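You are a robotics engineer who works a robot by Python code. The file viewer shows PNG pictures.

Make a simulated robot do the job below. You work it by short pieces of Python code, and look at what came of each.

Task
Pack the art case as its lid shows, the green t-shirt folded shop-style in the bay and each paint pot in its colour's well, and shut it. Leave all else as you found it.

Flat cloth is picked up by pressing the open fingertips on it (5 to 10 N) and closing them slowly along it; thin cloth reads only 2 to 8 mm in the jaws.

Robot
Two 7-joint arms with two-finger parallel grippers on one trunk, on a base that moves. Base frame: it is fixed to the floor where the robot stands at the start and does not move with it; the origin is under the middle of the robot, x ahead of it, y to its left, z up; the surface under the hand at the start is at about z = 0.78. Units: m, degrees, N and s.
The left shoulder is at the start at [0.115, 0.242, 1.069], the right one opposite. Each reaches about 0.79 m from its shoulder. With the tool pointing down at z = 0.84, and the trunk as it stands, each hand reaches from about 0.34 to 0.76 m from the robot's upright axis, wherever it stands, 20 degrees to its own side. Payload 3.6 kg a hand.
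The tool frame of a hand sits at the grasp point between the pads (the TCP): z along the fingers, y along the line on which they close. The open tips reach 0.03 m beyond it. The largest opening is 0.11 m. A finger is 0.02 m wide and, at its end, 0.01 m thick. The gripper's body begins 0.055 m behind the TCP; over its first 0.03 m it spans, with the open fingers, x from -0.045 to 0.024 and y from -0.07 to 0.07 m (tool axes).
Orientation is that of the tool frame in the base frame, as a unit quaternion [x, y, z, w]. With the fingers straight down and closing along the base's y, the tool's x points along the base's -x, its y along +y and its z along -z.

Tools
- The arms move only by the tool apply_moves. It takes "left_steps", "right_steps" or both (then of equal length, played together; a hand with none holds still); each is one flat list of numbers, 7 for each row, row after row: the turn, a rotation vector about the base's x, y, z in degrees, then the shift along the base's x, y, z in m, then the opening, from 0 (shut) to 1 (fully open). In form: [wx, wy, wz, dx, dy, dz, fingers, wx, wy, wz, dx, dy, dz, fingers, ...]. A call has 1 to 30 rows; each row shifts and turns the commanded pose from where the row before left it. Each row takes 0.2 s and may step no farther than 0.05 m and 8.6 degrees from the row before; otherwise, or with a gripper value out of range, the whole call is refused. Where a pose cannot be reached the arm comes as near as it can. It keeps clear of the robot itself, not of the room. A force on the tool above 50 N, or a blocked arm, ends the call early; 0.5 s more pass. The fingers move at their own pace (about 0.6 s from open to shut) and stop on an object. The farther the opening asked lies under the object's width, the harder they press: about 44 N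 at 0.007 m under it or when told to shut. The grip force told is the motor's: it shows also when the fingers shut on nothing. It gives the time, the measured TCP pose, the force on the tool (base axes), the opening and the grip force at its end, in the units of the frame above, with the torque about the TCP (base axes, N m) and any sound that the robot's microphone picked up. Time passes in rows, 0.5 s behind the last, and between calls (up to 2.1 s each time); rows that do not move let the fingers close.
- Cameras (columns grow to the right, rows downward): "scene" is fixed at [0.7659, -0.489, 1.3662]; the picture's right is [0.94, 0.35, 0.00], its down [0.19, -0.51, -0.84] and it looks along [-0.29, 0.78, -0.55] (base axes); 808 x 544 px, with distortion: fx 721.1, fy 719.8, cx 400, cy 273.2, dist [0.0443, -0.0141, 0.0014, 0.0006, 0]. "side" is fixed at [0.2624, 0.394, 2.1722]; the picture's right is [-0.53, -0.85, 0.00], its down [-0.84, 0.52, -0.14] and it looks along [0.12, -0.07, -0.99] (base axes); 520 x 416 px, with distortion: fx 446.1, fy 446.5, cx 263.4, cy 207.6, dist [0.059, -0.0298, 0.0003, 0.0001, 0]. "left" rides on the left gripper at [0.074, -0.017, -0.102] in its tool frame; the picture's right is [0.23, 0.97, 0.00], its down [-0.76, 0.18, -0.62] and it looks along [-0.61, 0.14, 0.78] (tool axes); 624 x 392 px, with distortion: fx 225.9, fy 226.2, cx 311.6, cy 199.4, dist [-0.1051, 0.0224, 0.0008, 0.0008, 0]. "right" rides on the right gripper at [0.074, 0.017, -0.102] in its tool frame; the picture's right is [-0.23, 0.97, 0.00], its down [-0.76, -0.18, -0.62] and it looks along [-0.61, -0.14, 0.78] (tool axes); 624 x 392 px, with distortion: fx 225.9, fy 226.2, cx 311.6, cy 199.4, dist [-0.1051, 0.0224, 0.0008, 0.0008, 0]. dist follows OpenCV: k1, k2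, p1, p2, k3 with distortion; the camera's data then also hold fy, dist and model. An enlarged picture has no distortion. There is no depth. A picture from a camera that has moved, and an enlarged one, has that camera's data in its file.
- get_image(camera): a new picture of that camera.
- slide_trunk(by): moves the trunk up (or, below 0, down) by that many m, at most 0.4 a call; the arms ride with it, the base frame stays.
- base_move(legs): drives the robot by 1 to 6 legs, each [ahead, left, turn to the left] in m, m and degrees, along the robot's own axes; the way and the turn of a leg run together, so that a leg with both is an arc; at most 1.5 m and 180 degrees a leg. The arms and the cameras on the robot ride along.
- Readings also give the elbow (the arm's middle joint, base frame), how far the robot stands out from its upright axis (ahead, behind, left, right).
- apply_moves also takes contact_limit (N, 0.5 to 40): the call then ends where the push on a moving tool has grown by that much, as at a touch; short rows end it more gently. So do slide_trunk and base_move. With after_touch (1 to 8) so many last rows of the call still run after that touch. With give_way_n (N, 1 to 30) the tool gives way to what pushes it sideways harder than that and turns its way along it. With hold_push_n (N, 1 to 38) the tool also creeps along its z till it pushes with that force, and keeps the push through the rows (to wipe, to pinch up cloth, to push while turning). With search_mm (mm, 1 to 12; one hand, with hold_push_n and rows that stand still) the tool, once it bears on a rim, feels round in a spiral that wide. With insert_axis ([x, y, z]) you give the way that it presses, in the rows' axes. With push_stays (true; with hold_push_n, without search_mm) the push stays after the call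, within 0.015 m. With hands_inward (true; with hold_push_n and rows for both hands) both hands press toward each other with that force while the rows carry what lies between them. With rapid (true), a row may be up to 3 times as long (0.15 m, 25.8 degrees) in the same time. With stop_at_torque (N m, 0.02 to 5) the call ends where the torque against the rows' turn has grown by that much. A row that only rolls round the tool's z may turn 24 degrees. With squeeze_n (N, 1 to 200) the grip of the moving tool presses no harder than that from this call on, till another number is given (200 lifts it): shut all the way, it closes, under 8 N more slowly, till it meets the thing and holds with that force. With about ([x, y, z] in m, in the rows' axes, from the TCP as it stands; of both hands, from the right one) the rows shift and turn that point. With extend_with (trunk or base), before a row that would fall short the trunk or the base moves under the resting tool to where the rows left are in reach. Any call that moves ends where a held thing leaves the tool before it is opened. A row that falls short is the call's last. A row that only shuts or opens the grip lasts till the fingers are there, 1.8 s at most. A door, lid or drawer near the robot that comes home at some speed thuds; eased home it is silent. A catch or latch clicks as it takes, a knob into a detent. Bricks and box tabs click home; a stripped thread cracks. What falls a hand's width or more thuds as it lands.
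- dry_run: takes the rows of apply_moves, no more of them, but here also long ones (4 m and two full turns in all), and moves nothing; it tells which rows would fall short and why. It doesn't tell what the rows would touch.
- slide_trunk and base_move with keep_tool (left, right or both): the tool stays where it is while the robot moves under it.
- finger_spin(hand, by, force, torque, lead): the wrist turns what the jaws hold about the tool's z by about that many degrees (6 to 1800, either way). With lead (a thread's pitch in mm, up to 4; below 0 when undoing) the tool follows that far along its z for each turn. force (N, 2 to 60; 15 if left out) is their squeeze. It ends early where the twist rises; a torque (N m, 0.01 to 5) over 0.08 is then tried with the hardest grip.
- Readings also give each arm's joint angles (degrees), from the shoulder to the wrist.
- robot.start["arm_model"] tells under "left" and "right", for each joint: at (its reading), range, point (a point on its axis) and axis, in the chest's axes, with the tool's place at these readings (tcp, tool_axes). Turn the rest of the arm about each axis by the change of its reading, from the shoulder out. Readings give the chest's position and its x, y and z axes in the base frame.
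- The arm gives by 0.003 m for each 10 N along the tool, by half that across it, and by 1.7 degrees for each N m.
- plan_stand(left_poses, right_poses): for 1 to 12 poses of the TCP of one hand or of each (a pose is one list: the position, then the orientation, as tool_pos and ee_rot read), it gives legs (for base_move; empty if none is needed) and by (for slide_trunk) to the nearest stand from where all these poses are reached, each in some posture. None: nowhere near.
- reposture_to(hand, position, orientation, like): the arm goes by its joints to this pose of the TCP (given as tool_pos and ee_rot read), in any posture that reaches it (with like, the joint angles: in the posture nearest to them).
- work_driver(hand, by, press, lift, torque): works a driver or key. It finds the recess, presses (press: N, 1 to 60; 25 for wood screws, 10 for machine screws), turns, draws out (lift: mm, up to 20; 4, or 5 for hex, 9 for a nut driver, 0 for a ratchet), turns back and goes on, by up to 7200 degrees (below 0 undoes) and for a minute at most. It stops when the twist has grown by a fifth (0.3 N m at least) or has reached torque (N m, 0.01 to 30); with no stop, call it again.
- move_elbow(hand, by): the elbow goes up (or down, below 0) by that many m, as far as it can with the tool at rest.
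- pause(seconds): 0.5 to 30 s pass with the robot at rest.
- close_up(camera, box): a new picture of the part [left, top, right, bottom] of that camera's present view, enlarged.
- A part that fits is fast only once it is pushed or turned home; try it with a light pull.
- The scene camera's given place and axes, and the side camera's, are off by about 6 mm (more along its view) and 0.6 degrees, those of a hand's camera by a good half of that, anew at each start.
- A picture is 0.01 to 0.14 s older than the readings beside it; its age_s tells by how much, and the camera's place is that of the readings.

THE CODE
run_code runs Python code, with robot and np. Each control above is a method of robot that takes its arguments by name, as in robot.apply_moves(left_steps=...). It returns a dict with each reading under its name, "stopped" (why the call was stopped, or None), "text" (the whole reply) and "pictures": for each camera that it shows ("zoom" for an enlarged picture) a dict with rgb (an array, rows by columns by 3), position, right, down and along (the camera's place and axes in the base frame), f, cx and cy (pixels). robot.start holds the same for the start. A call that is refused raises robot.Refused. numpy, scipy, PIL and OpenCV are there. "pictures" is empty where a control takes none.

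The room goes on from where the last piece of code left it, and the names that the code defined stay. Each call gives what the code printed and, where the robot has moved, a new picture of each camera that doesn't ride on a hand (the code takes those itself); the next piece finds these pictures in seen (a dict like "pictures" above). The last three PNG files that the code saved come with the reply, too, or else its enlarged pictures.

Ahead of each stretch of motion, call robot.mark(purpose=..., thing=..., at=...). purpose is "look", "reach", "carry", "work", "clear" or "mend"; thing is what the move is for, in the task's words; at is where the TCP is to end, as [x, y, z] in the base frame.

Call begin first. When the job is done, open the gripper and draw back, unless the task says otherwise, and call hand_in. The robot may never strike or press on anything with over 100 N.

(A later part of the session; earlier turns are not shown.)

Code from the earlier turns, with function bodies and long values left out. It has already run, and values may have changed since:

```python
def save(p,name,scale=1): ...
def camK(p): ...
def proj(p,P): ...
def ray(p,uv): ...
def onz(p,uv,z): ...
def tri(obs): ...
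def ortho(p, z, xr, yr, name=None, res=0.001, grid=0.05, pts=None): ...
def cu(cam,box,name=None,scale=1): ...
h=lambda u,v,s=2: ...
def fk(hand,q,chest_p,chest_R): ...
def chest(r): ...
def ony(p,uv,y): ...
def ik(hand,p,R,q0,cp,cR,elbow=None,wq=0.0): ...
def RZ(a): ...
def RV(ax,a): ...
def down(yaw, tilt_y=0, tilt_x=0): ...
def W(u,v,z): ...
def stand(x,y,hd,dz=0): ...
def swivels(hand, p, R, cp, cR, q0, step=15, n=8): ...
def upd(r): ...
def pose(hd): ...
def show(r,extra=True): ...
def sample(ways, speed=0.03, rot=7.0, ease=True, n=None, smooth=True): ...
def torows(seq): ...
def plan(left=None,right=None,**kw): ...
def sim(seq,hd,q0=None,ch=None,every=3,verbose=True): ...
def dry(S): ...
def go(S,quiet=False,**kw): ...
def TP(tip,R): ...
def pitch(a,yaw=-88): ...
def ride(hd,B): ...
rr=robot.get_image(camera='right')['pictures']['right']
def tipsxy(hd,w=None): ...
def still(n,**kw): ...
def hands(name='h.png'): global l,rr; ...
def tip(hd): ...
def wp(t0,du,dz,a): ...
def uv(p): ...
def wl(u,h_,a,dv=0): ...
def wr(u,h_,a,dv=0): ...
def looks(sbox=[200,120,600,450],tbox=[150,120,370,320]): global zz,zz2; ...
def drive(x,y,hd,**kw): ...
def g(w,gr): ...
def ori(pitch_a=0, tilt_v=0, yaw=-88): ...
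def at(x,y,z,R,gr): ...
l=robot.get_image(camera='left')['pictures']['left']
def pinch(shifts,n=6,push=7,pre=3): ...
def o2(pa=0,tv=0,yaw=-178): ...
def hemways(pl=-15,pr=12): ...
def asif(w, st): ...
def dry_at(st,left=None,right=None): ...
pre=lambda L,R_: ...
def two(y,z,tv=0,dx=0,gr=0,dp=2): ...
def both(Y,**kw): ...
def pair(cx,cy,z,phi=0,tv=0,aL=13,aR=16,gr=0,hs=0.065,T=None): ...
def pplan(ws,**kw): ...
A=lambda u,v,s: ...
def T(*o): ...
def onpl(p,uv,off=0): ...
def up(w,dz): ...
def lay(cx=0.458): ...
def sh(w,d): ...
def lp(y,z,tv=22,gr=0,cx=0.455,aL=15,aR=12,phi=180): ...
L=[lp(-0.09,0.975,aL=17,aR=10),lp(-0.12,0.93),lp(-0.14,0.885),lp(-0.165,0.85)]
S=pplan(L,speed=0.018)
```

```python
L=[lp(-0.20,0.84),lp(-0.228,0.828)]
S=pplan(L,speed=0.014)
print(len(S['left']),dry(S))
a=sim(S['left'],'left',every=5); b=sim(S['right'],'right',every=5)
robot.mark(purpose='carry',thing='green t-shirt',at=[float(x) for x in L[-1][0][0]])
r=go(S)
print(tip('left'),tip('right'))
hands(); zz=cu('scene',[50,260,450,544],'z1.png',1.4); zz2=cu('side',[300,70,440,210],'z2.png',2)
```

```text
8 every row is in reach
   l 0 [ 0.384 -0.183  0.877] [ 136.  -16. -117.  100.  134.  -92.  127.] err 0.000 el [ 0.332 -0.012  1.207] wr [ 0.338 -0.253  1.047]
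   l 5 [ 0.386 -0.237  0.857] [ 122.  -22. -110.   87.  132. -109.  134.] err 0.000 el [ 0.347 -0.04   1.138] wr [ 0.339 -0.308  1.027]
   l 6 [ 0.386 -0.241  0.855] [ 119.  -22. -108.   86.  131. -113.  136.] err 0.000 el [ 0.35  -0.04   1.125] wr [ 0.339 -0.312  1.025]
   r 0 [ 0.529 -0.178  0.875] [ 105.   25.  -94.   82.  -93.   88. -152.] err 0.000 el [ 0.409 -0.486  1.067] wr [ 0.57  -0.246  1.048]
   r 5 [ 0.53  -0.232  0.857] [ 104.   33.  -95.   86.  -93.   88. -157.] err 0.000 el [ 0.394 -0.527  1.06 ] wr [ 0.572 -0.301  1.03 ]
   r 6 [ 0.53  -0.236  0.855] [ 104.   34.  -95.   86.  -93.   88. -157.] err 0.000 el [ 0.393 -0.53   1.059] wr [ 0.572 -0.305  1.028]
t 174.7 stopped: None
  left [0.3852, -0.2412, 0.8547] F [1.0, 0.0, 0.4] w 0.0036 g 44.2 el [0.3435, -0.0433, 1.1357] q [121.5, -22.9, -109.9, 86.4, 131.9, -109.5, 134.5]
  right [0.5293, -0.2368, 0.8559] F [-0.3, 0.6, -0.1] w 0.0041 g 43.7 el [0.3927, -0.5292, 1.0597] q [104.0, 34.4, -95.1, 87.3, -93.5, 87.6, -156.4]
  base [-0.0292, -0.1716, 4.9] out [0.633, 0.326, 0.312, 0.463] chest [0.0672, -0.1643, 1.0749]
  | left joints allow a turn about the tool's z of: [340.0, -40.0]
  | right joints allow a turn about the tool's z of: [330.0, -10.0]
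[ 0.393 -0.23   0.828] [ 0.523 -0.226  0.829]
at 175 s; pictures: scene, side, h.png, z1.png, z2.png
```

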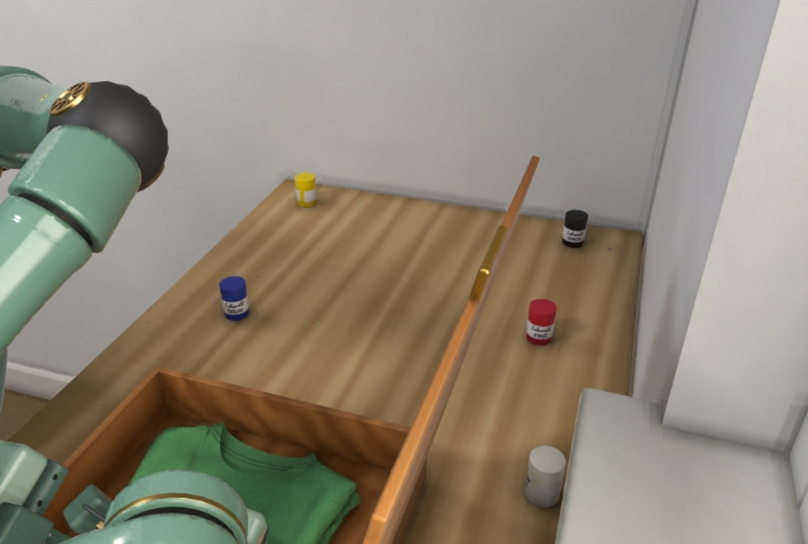

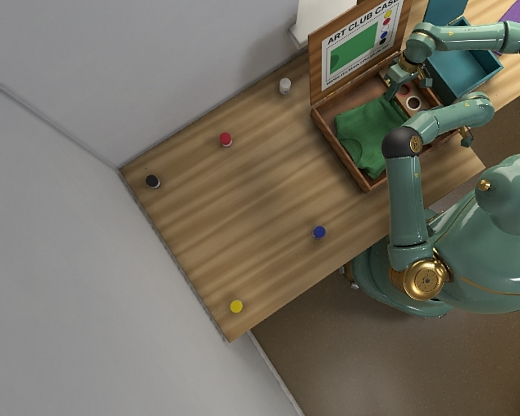

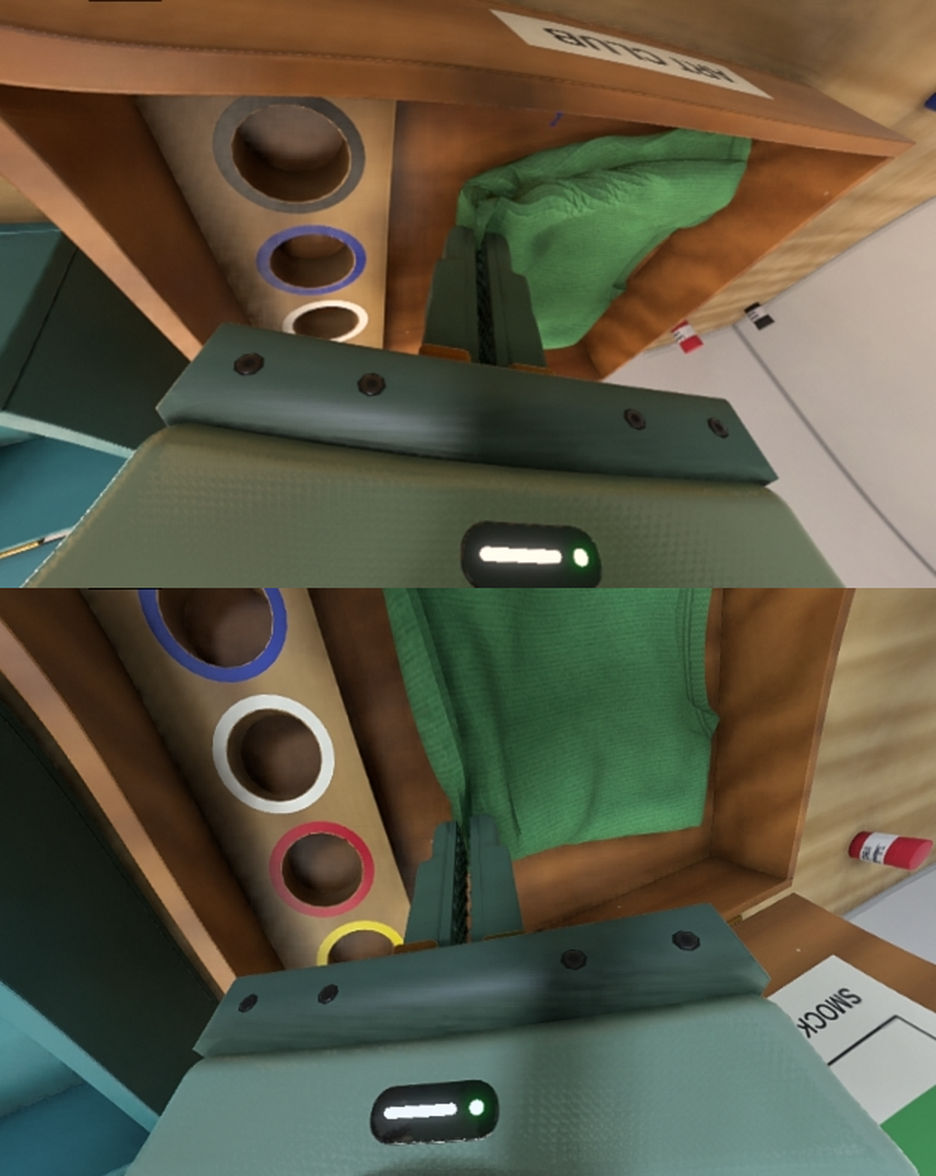

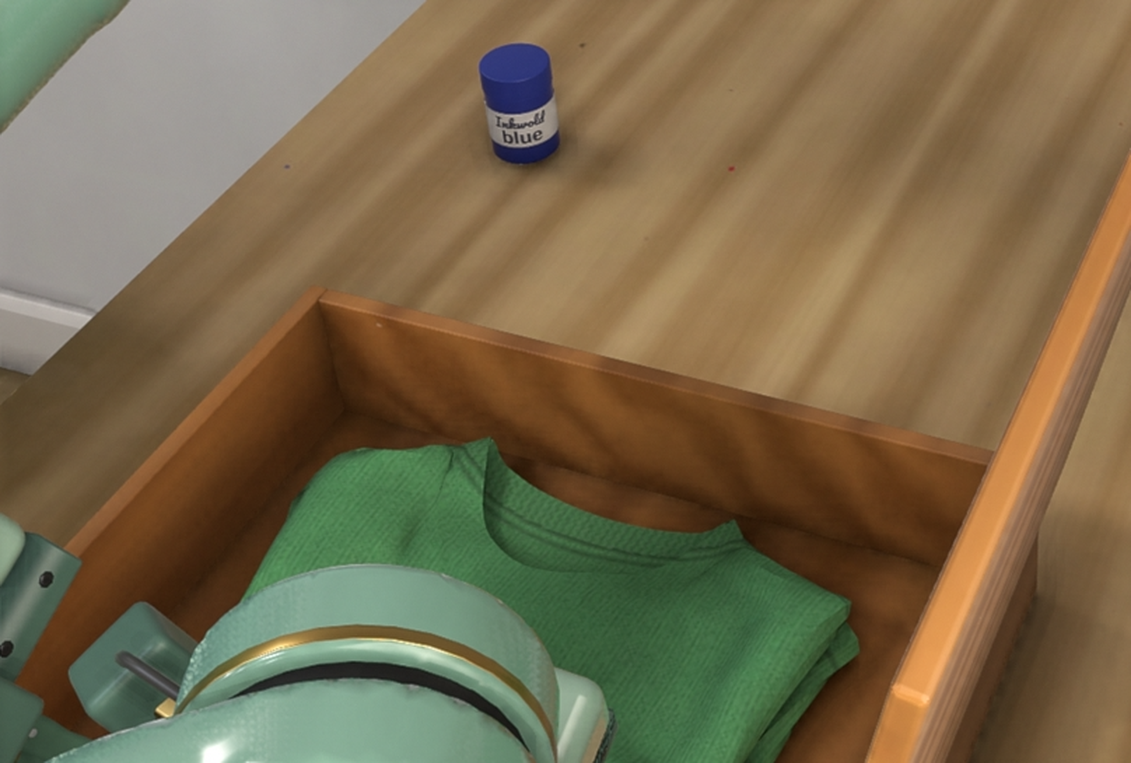

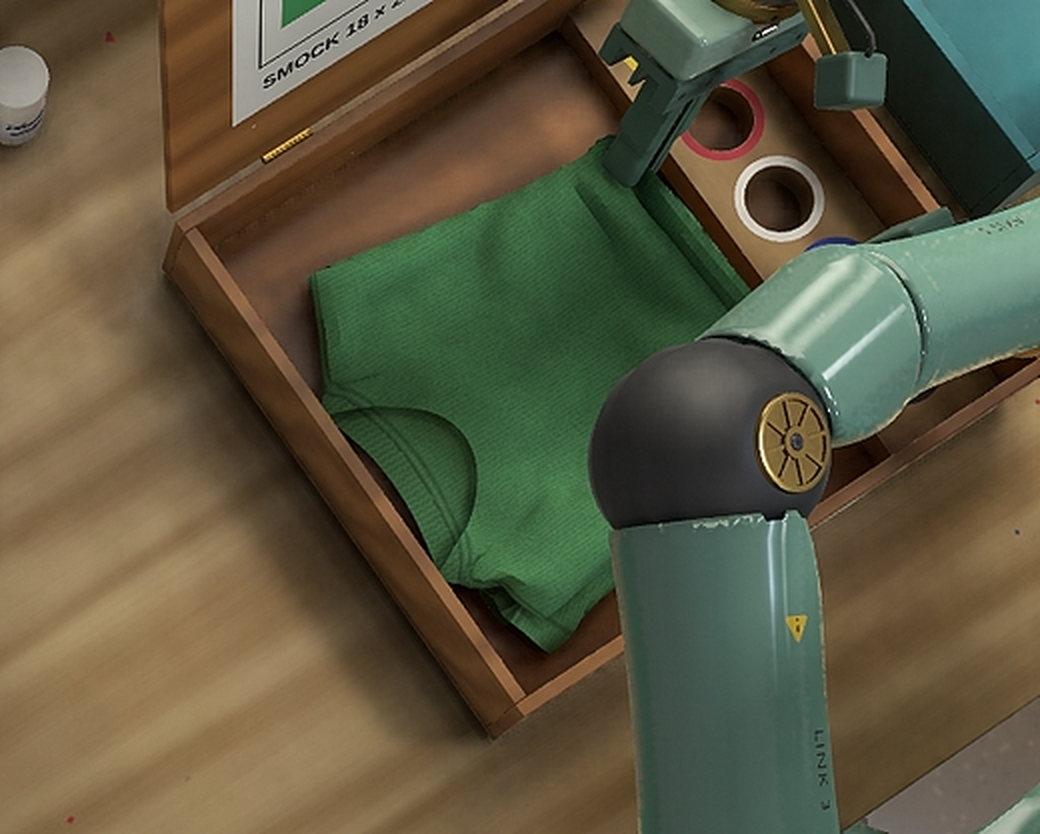

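```python
print('scene',onz(zz,[A(u,v,1.4) for u,v in[(490,438),(735,520),(850,600),(858,650),(345,453),(300,495),(245,598),(570,570)]],0.80))
print('side',onz(zz2,[A(u,v,2) for u,v in[(310,275),(327,405),(448,582),(490,590),(548,652),(612,590),(610,137),(480,207),(475,470)]],0.80))
ortho(zz2,0.80,(0.29,0.63),(-0.35,0.02),'o.png',res=0.0004,grid=0.02)
```

```text
scene [[ 0.387 -0.023  0.8  ]
 [ 0.499 -0.028  0.8  ]
 [ 0.556 -0.049  0.8  ]
 [ 0.568 -0.069  0.8  ]
 [ 0.337 -0.051  0.8  ]
 [ 0.335 -0.076  0.8  ]
 [ 0.347 -0.126  0.8  ]
 [ 0.452 -0.072  0.8  ]]
side [[ 0.56  -0.056  0.8  ]
 [ 0.495 -0.025  0.8  ]
 [ 0.382 -0.026  0.8  ]
 [ 0.366 -0.043  0.8  ]
 [ 0.323 -0.05   0.8  ]
 [ 0.333 -0.097  0.8  ]
 [ 0.54  -0.235  0.8  ]
 [ 0.544 -0.154  0.8  ]
 [ 0.425 -0.072  0.8  ]]
at 175 s; pictures: o.png
```

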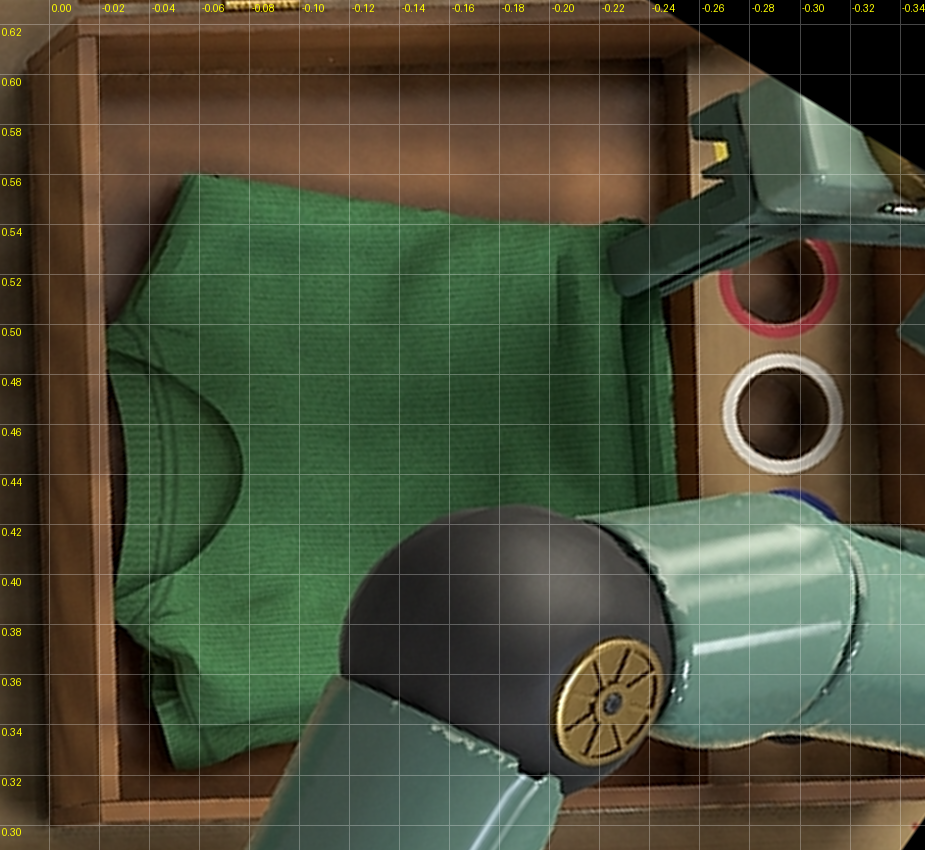

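```python
robot.mark(purpose='clear',thing='green t-shirt',at=[0.385,-0.25,0.90])
L=[lp(-0.229,0.826,tv=21,gr=0.2)]
S=pplan(L,n=3,ease=False)
L2=[lp(-0.229,0.826,tv=21,gr=0.2),lp(-0.247,0.826,tv=14,gr=0.2),lp(-0.245,0.865,tv=12,gr=0.2)]
S2=sample({'left':[w[0] for w in L2],'right':[w[1] for w in L2]},speed=0.012,ease=False)
for hd in S: S[hd]=S[hd]+[S[hd][-1]]+S2[hd][1:]
print(len(S['left']),dry(S))
r=go(S)
print(tip('left'),tip('right'))
hands(); zz=cu('scene',[50,260,450,544],'z1.png',1.4); zz2=cu('side',[300,70,440,210],'z2.png',2)
```

```text
10 every row is in reach
t 177.0 stopped: None
  left [0.3853, -0.2531, 0.8949] F [0.3, 0.1, -1.0] w 0.0219 g 0.0 el [0.3514, -0.0144, 1.1512] q [122.3, -17.0, -102.7, 90.6, 128.4, -105.9, 134.7]
  right [0.5314, -0.246, 0.8947] F [-0.5, 1.0, 0.7] w 0.0223 g 0.0 el [0.3961, -0.5131, 1.0995] q [112.0, 30.8, -99.7, 85.0, -96.5, 97.9, -157.0]
  base [-0.0292, -0.1716, 4.9] out [0.638, 0.326, 0.309, 0.448] chest [0.0654, -0.1632, 1.0783]
  | left joints allow a turn about the tool's z of: [340.0, -50.0]
  | right joints allow a turn about the tool's z of: [330.0, -10.0]
[ 0.393 -0.247  0.867] [ 0.525 -0.24   0.866]
at 177 s; pictures: scene, side, h.png, z1.png, z2.png
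```

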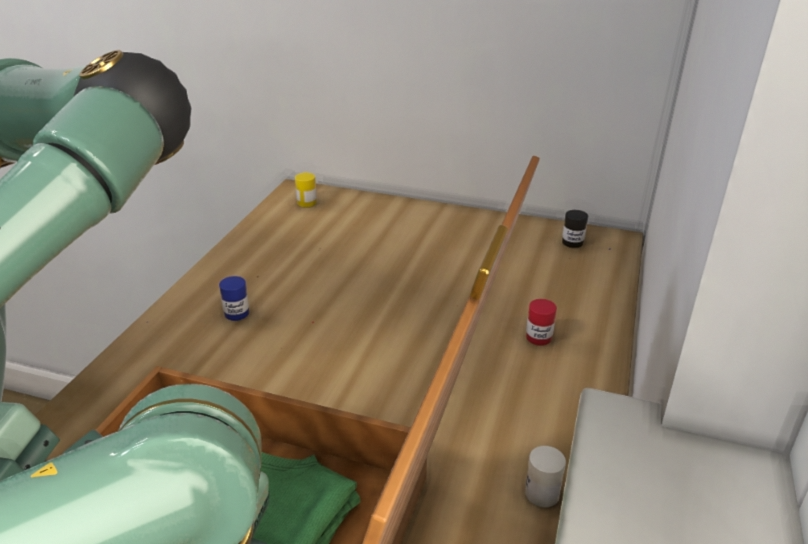

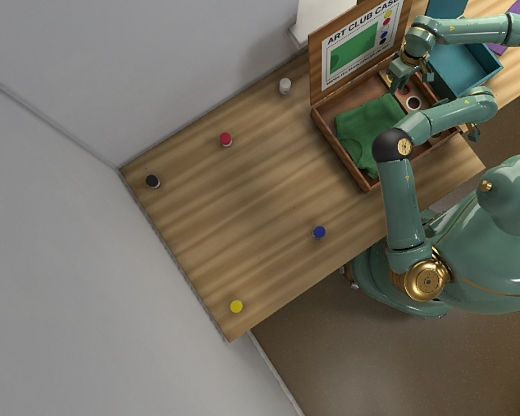

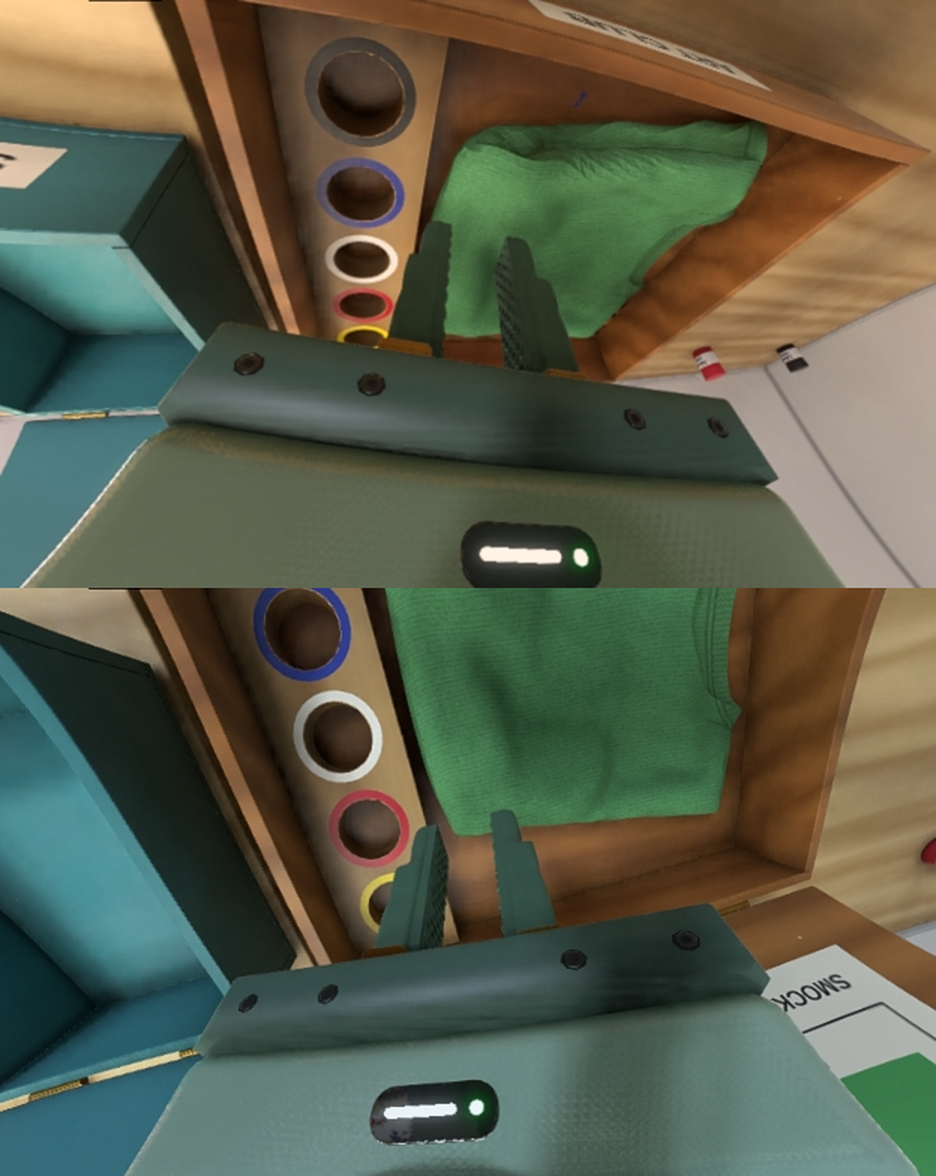

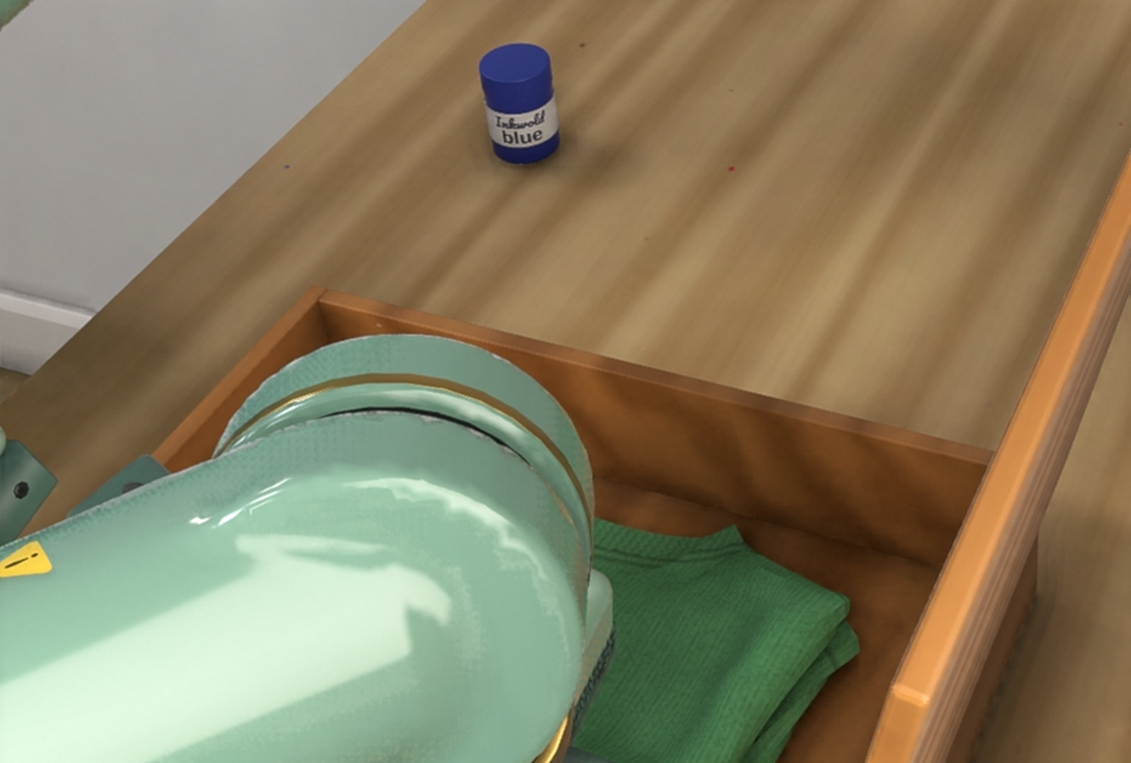

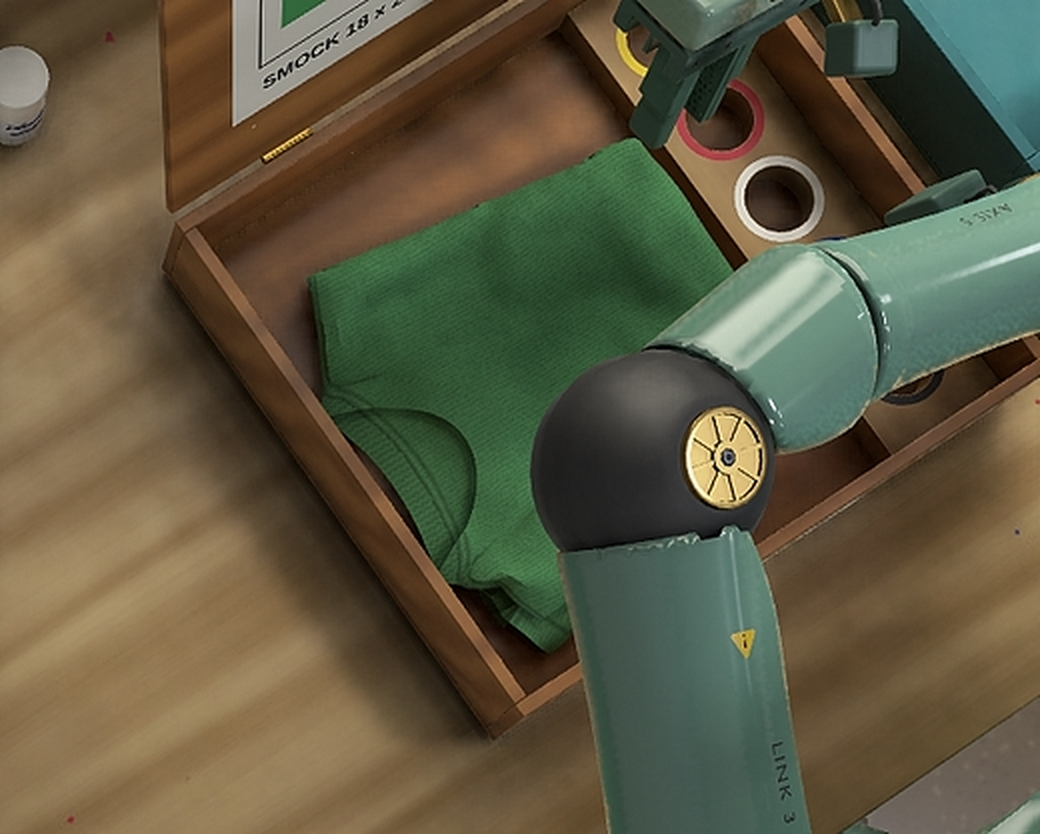

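```python
Lw,Rw=l,rr
zl=cu('left',[280,50,540,210],'z1.png',2)
o1=ortho(Lw,0.81,(0.29,0.63),(-0.35,0.02),'o1.png',res=0.0004,grid=0.02)
o2_=ortho(Rw,0.81,(0.29,0.63),(-0.35,0.02),'o2.png',res=0.0004,grid=0.02)
```

```text
at 177 s; pictures: z1.png, o1.png, o2.png
```

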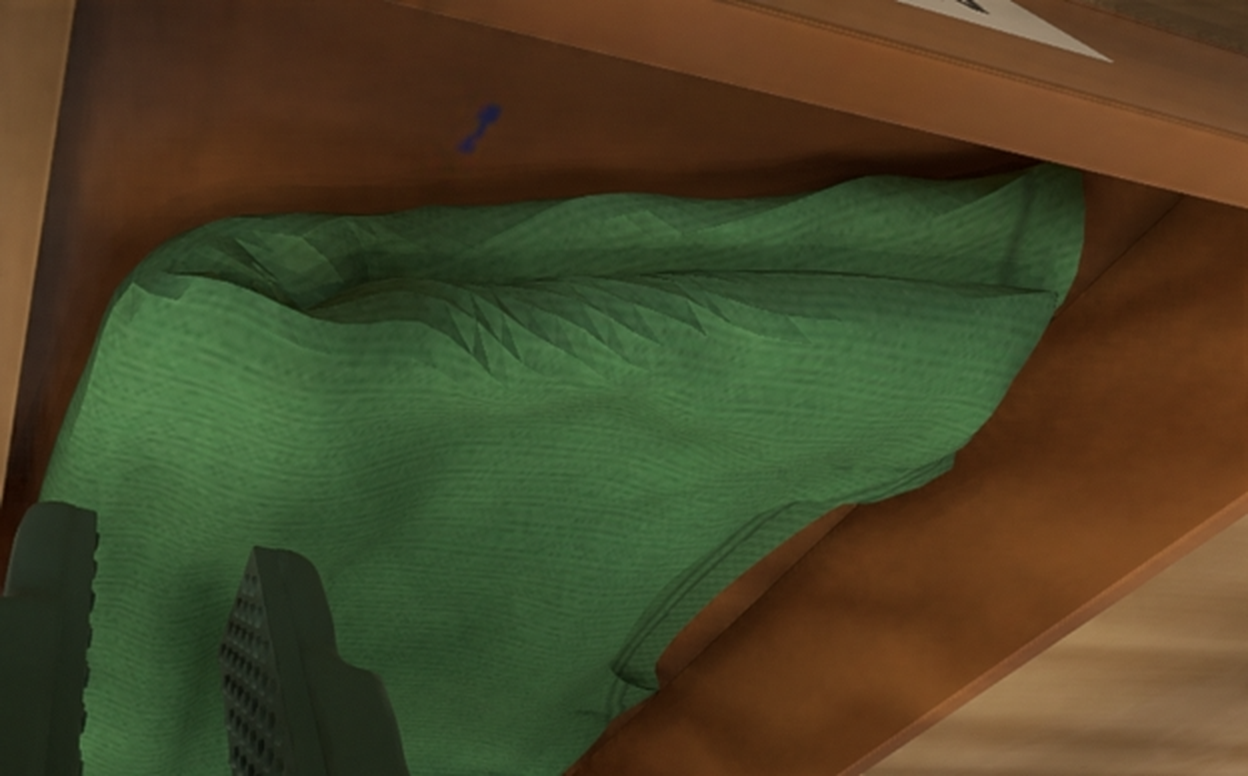

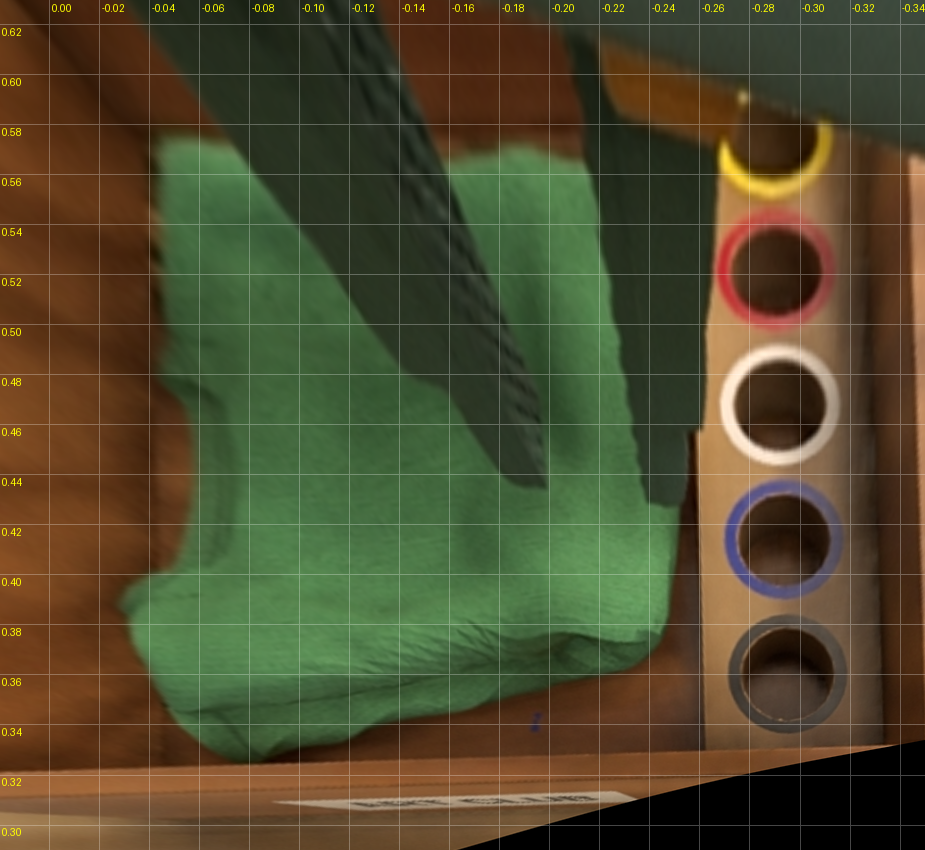

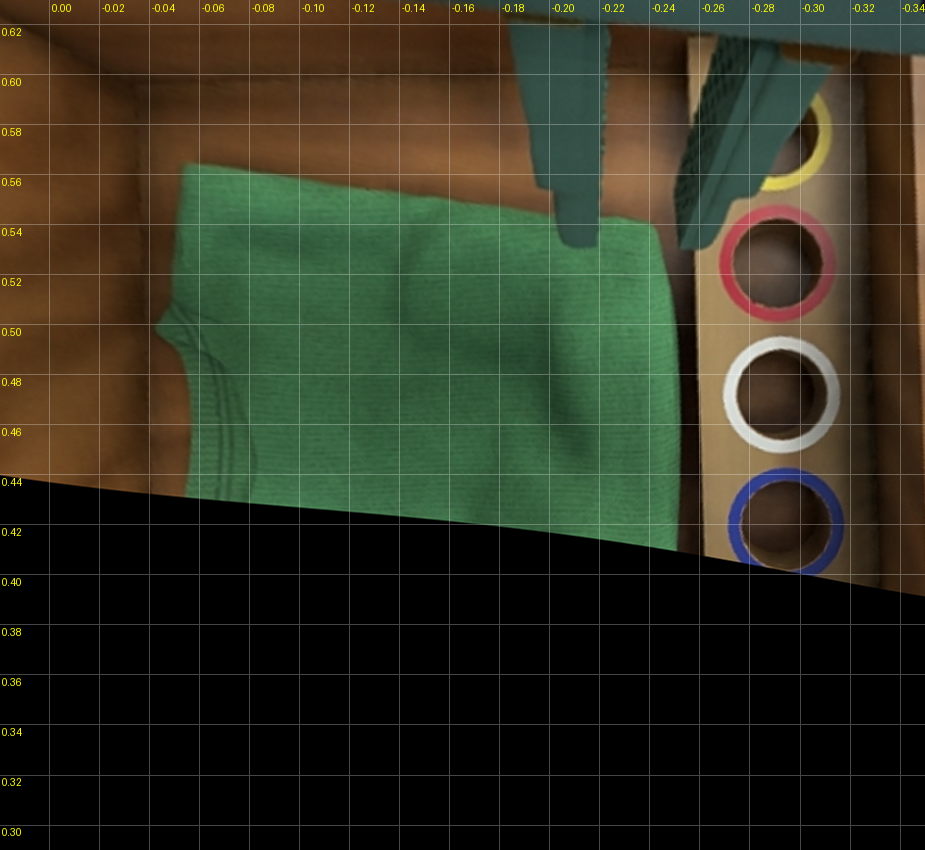

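```python
for z in (0.848,0.852):
    print('near wall inner top',onz(zl,[A(1248,208,2),A(820,110,2),A(400,5,2)],z))
    print('side cam',onz(zz2,[A(527,697,2),A(575,665,2),A(770,540,2),A(1020,375,2)],z))
print('hem edge',onz(zl,[A(u,v,2) for u,v in[(1082,172),(1040,165),(970,180),(870,177),(750,198),(620,194),(420,208),(230,218)]],0.795))
print('collar-half edge',onz(zl,[A(u,v,2) for u,v in[(1055,293),(900,277),(750,270),(500,282)]],0.805))
RN=down(-88); RF=ori(18,0,2)
print(RN,RF)
def nearp(xin,y,z,w=0.06):  # xin = x of the inner finger's pad face
    return at(xin-w/2,y,z,RN,w/0.11)
NL=[at(0.33,-0.17,0.90,ori(0,5,-45),0.4),nearp(0.3185,-0.088,0.875)]
FR=[at(0.545,-0.17,0.89,ori(3,5,2),0.3),at(0.579,-0.09,0.86,RF,0.36)]
S=plan(left=NL,right=FR,speed=0.03)
print(len(S['left']),dry(S))
S_=plan(left=NL+[nearp(0.3185,-0.088,0.79),nearp(0.347,-0.088,0.793)],right=FR+[at(0.579,-0.09,0.7925,RF,0.36),at(0.557,-0.09,0.7925,RF,0.36)],speed=0.03)
print(dry(S_))
a=sim(S_['left'],'left',every=4); b=sim(S_['right'],'right',every=4)
```

```text
near wall inner top [[ 0.315 -0.09   0.848]
 [ 0.318 -0.172  0.848]
 [ 0.32  -0.233  0.848]]
side cam [[ 0.307 -0.013  0.848]
 [ 0.308 -0.043  0.848]
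 [ 0.31  -0.163  0.848]
 [ 0.314 -0.321  0.848]]
near wall inner top [[ 0.314 -0.096  0.852]
 [ 0.317 -0.176  0.852]
 [ 0.319 -0.235  0.852]]
side cam [[ 0.307 -0.012  0.852]
 [ 0.308 -0.041  0.852]
 [ 0.31  -0.161  0.852]
 [ 0.314 -0.318  0.852]]
hem edge [[ 0.328 -0.052  0.795]
 [ 0.329 -0.064  0.795]
 [ 0.334 -0.077  0.795]
 [ 0.338 -0.1    0.795]
 [ 0.347 -0.122  0.795]
 [ 0.351 -0.15   0.795]
 [ 0.361 -0.189  0.795]
 [ 0.37  -0.224  0.795]]
collar-half edge [[ 0.347 -0.043  0.805]
 [ 0.351 -0.085  0.805]
 [ 0.355 -0.12   0.805]
 [ 0.367 -0.171  0.805]]
[[-0.035  0.999  0.   ]
 [ 0.999  0.035  0.   ]
 [ 0.     0.    -1.   ]] [[-0.95  -0.035  0.309]
 [-0.033  0.999  0.011]
 [-0.309  0.    -0.951]]
17 every row is in reach
every row is in reach
   l 0 [ 0.382 -0.249  0.898] [ 122.  -16. -102.   92.  128. -106.  133.] err 0.000 el [ 0.353 -0.008  1.153] wr [ 0.338 -0.288  1.079]
   l 4 [ 0.352 -0.209  0.923] [ 119.   -4.  -94.  105.  132. -110.  113.] err 0.000 el [0.368 0.054 1.144] wr [ 0.331 -0.231  1.111]
   l 8 [ 0.322 -0.158  0.929] [ 112.    7.  -87.  117.  138. -116.   92.] err 0.000 el [0.372 0.113 1.114] wr [ 0.322 -0.172  1.119]
   l 12 [ 0.291 -0.094  0.914] [ 103.   19.  -82.  134.  136. -121.   72.] err 0.000 el [0.359 0.181 1.067] wr [ 0.29  -0.097  1.104]
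   l 16 [ 0.288 -0.088  0.82 ] [  84.   22.  -86.  134.  117. -125.   61.] err 0.000 el [0.334 0.194 0.967] wr [ 0.288 -0.088  1.01 ]
   l 18 [ 0.317 -0.088  0.823] [  84.   23.  -84.  129.  118. -126.   55.] err 0.000 el [0.333 0.197 0.968] wr [ 0.317 -0.088  1.013]
   r 0 [ 0.532 -0.243  0.897] [ 112.   30. -100.   85.  -97.   98. -156.] err 0.000 el [ 0.397 -0.51   1.104] wr [ 0.57  -0.279  1.08 ]
   r 4 [ 0.537 -0.206  0.916] [ 116.   25. -100.   87. -102.   96. -147.] err 0.000 el [ 0.404 -0.482  1.122] wr [ 0.549 -0.232  1.104]
   r 8 [ 0.547 -0.159  0.919] [ 117.   16. -101.   84. -109.   93. -138.] err 0.000 el [ 0.411 -0.436  1.132] wr [ 0.53  -0.173  1.108]
   r 12 [ 0.568 -0.096  0.899] [ 116.    4. -104.   75. -117.   89. -131.] err 0.000 el [ 0.412 -0.367  1.124] wr [ 0.518 -0.101  1.082]
   r 16 [ 0.57  -0.09   0.821] [ 108.    1. -108.   73. -124.   82. -124.] err 0.000 el [ 0.414 -0.354  1.079] wr [ 0.511 -0.092  1.002]
   r 18 [ 0.548 -0.09   0.821] [ 109.    2. -108.   79. -126.   83. -120.] err 0.000 el [ 0.415 -0.36   1.083] wr [ 0.489 -0.092  1.002]
at 177 s; pictures: scene, side
```

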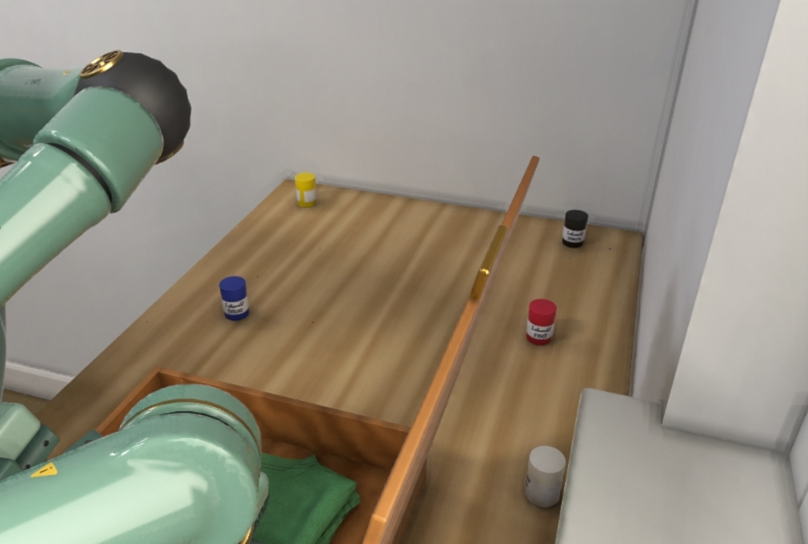

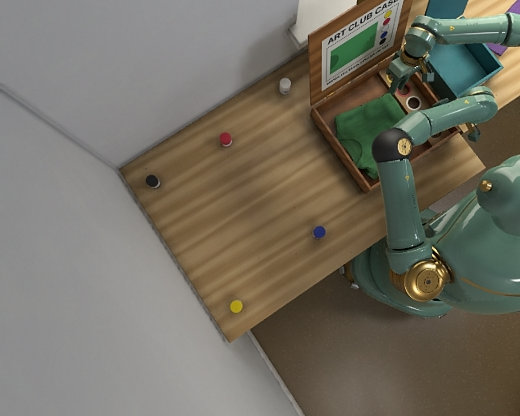

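```python
NL=[at(0.335,-0.17,0.895,ori(0,5,-45),0.4),nearp(0.318,-0.078,0.868)]
FR=[at(0.548,-0.17,0.88,ori(3,5,2),0.3),at(0.579,-0.09,0.85,RF,0.36)]
S=plan(left=NL,right=FR,speed=0.03)
robot.mark(purpose='reach',thing='green t-shirt (side edges)',at=[float(x) for x in NL[-1][0]])
r=go(S)
print(tip('left'),tip('right'))
hands(); zz=cu('scene',[50,260,450,544],'z1.png',1.4); zz2=cu('side',[300,70,440,210],'z2.png',2)
```

```text
t 180.8 stopped: None
  left [0.2878, -0.0771, 0.8968] F [-0.3, -0.2, -0.5] w 0.06 g 0.0 el [0.3531, 0.2003, 1.0428] q [98.7, 23.3, -80.6, 137.4, 133.3, -122.9, 63.5]
  right [0.57, -0.0921, 0.8782] F [0.7, 0.1, 0.5] w 0.0394 g 0.2 el [0.4152, -0.362, 1.1132] q [114.8, 2.7, -105.7, 76.6, -120.4, 87.1, -126.7]
  base [-0.0292, -0.1717, 4.9] out [0.627, 0.326, 0.406, 0.303] chest [0.0676, -0.1638, 1.0757]
  | left joints allow a turn about the tool's z of: [250.0, -80.0]
  | right joints allow a turn about the tool's z of: [320.0, -50.0]
[ 0.288 -0.077  0.867] [ 0.579 -0.092  0.85 ]
at 181 s; pictures: scene, side, h.png, z1.png, z2.png
```

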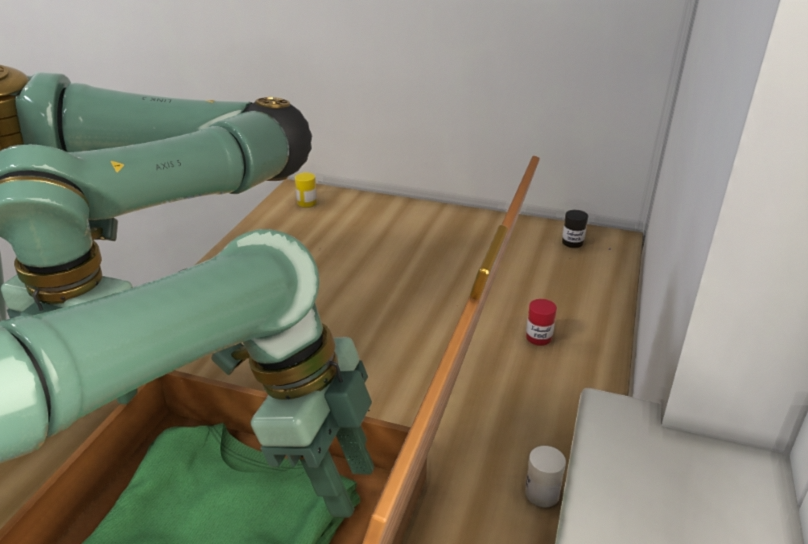

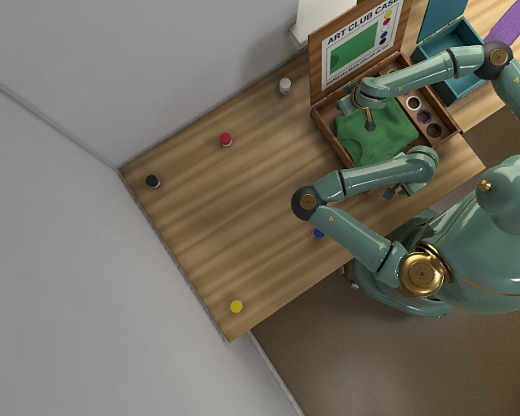

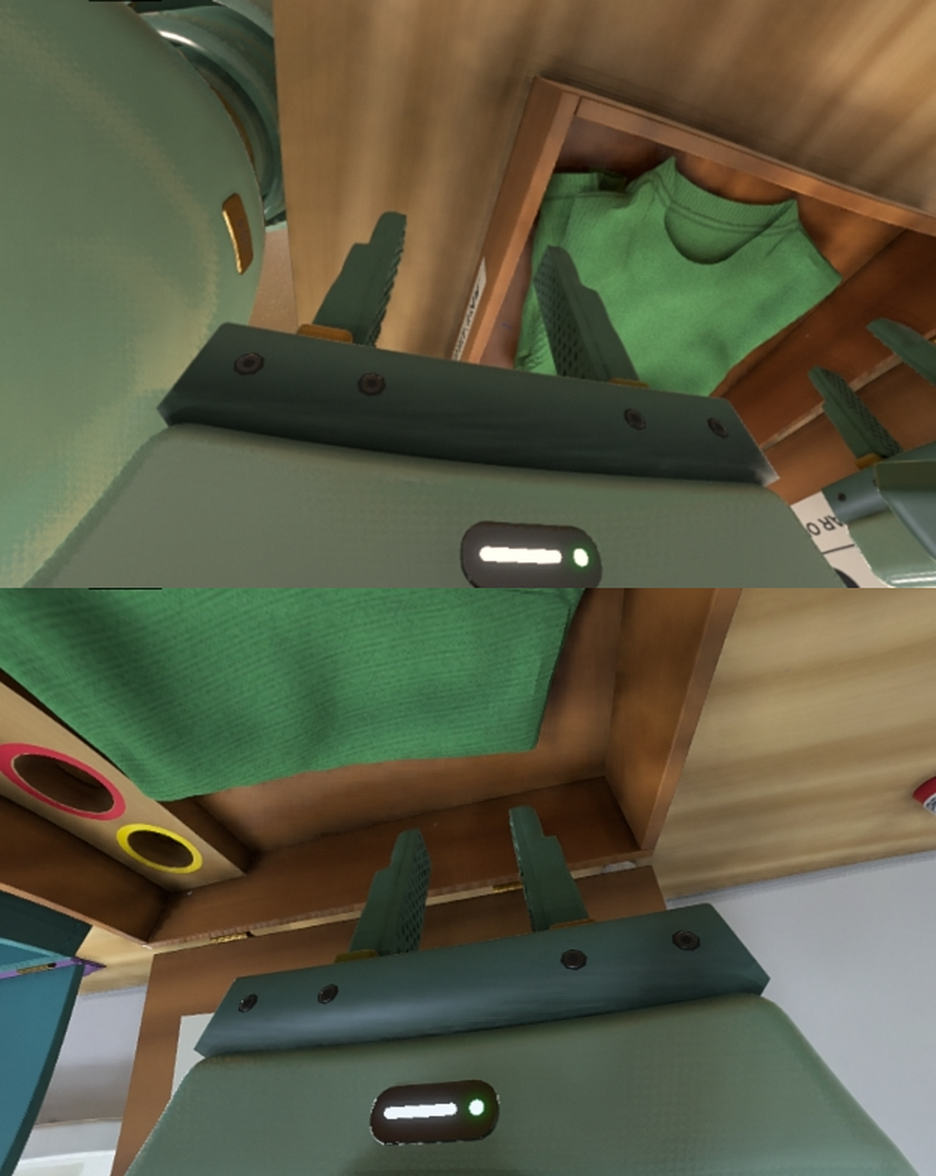

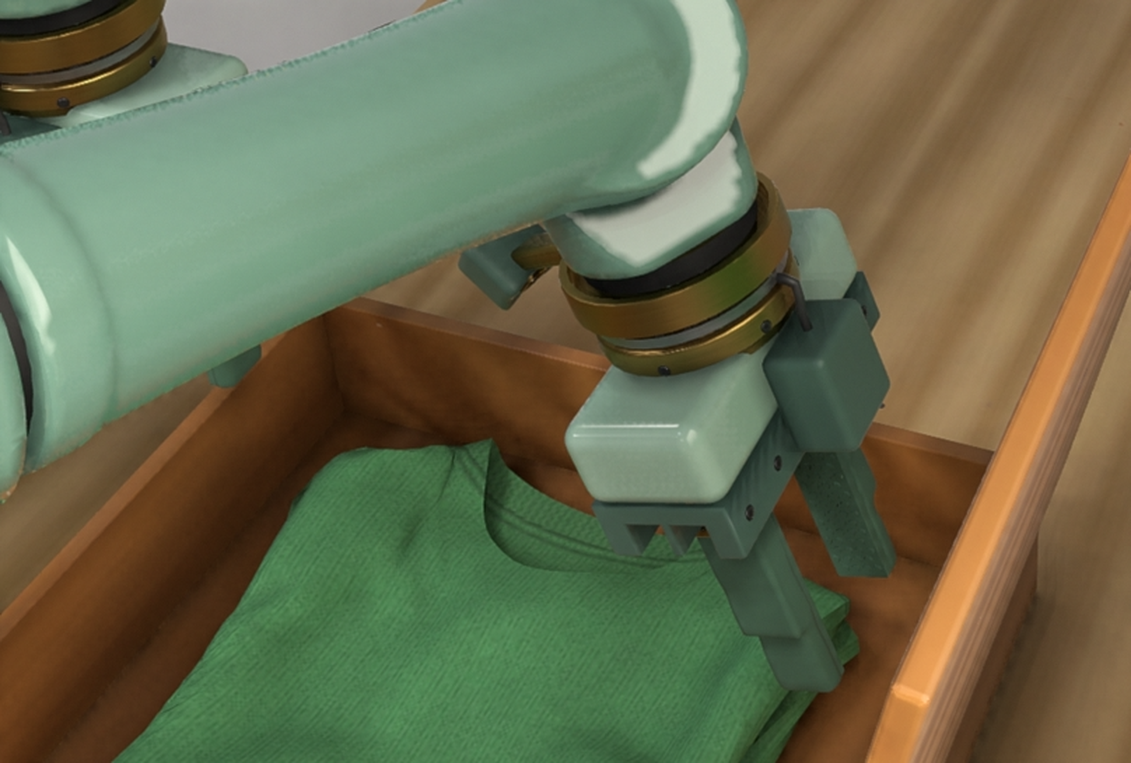

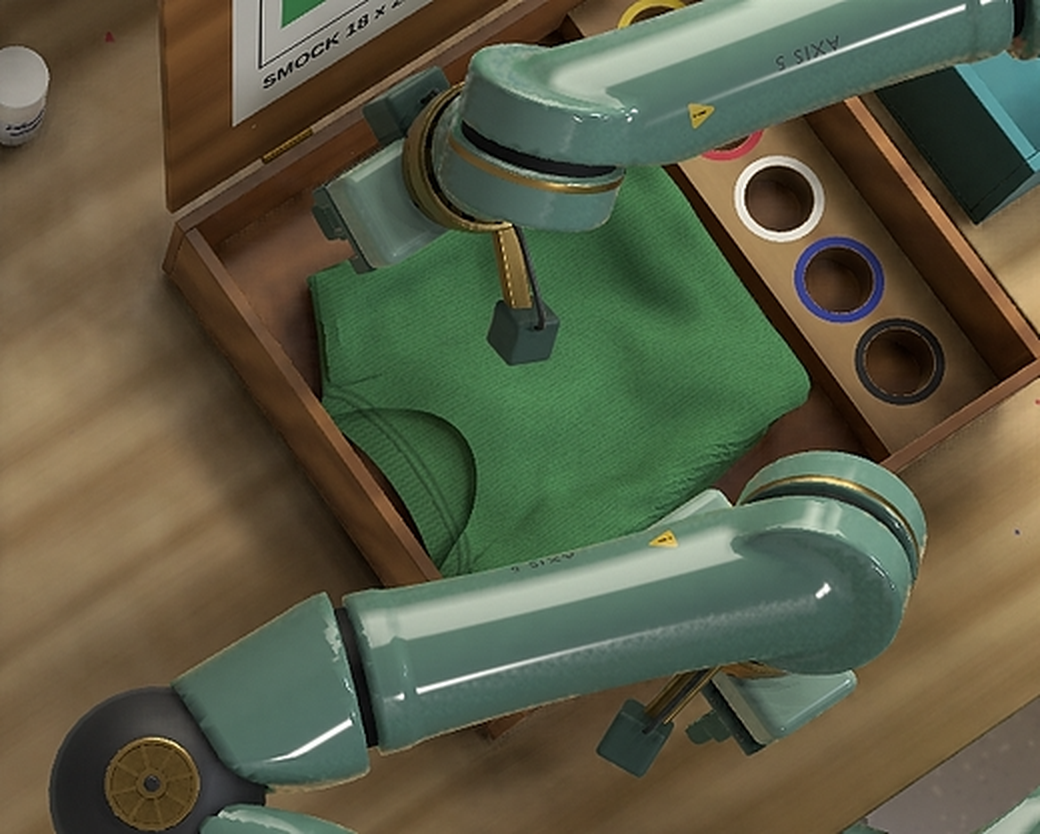

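```python
zl=cu('left',[300,50,460,250],'z1.png',1.6)
for z in(0.848,0.852,0.856):
    print(z,onz(l,np.array([(578,97),(540,195),(500,300),(478,360),(562,92)])/1.5,z))
print('fingertip corners px',proj(l,tipsxy('left'))*1.5)
print(np.array(tipsxy('left')))
print('rim height', T((l,(562/1.5,92/1.5)),(zz,A(318,288,1.4))), T((l,(578/1.5,97/1.5)),(zz,A(320,301,1.4))))
print('far',onz(rr,np.array([(535,748),(400,767),(200,795)])/1.5-[0,392],0.805), onz(rr,np.array([(605,777),(430,810),(245,870)])/1.5-[0,392],0.7875))
```

```text
0.848 [[ 0.316 -0.01   0.848]
 [ 0.317 -0.053  0.848]
 [ 0.319 -0.117  0.848]
 [ 0.321 -0.169  0.848]
 [ 0.309 -0.011  0.848]]
0.852 [[ 0.315 -0.01   0.852]
 [ 0.315 -0.052  0.852]
 [ 0.317 -0.114  0.852]
 [ 0.32  -0.165  0.852]
 [ 0.308 -0.011  0.852]]
0.856 [[ 0.313 -0.01   0.856]
 [ 0.314 -0.051  0.856]
 [ 0.316 -0.111  0.856]
 [ 0.318 -0.161  0.856]
 [ 0.307 -0.01   0.856]]
fingertip corners px [[395.402 250.373]
 [373.175 246.122]
 [522.716 275.392]
 [542.505 279.382]
 [400.512 209.58 ]
 [376.49  204.742]
 [537.439 238.781]
 [558.541 243.528]]
[[ 0.258 -0.088  0.867]
 [ 0.248 -0.089  0.867]
 [ 0.318 -0.086  0.867]
 [ 0.328 -0.086  0.867]
 [ 0.257 -0.068  0.867]
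 [ 0.247 -0.069  0.867]
 [ 0.317 -0.066  0.867]
 [ 0.327 -0.066  0.867]]
rim height (array([ 0.308, -0.012,  0.847]), [0.0015, 0.0015]) (array([ 0.314, -0.014,  0.845]), [0.0045, 0.0045])
far [[ 0.57  -0.053  0.805]
 [ 0.565 -0.121  0.805]
 [ 0.551 -0.231  0.805]] [[ 0.612 -0.007  0.787]
 [ 0.612 -0.118  0.787]
 [ 0.633 -0.274  0.787]]
at 181 s; pictures: z1.png
```

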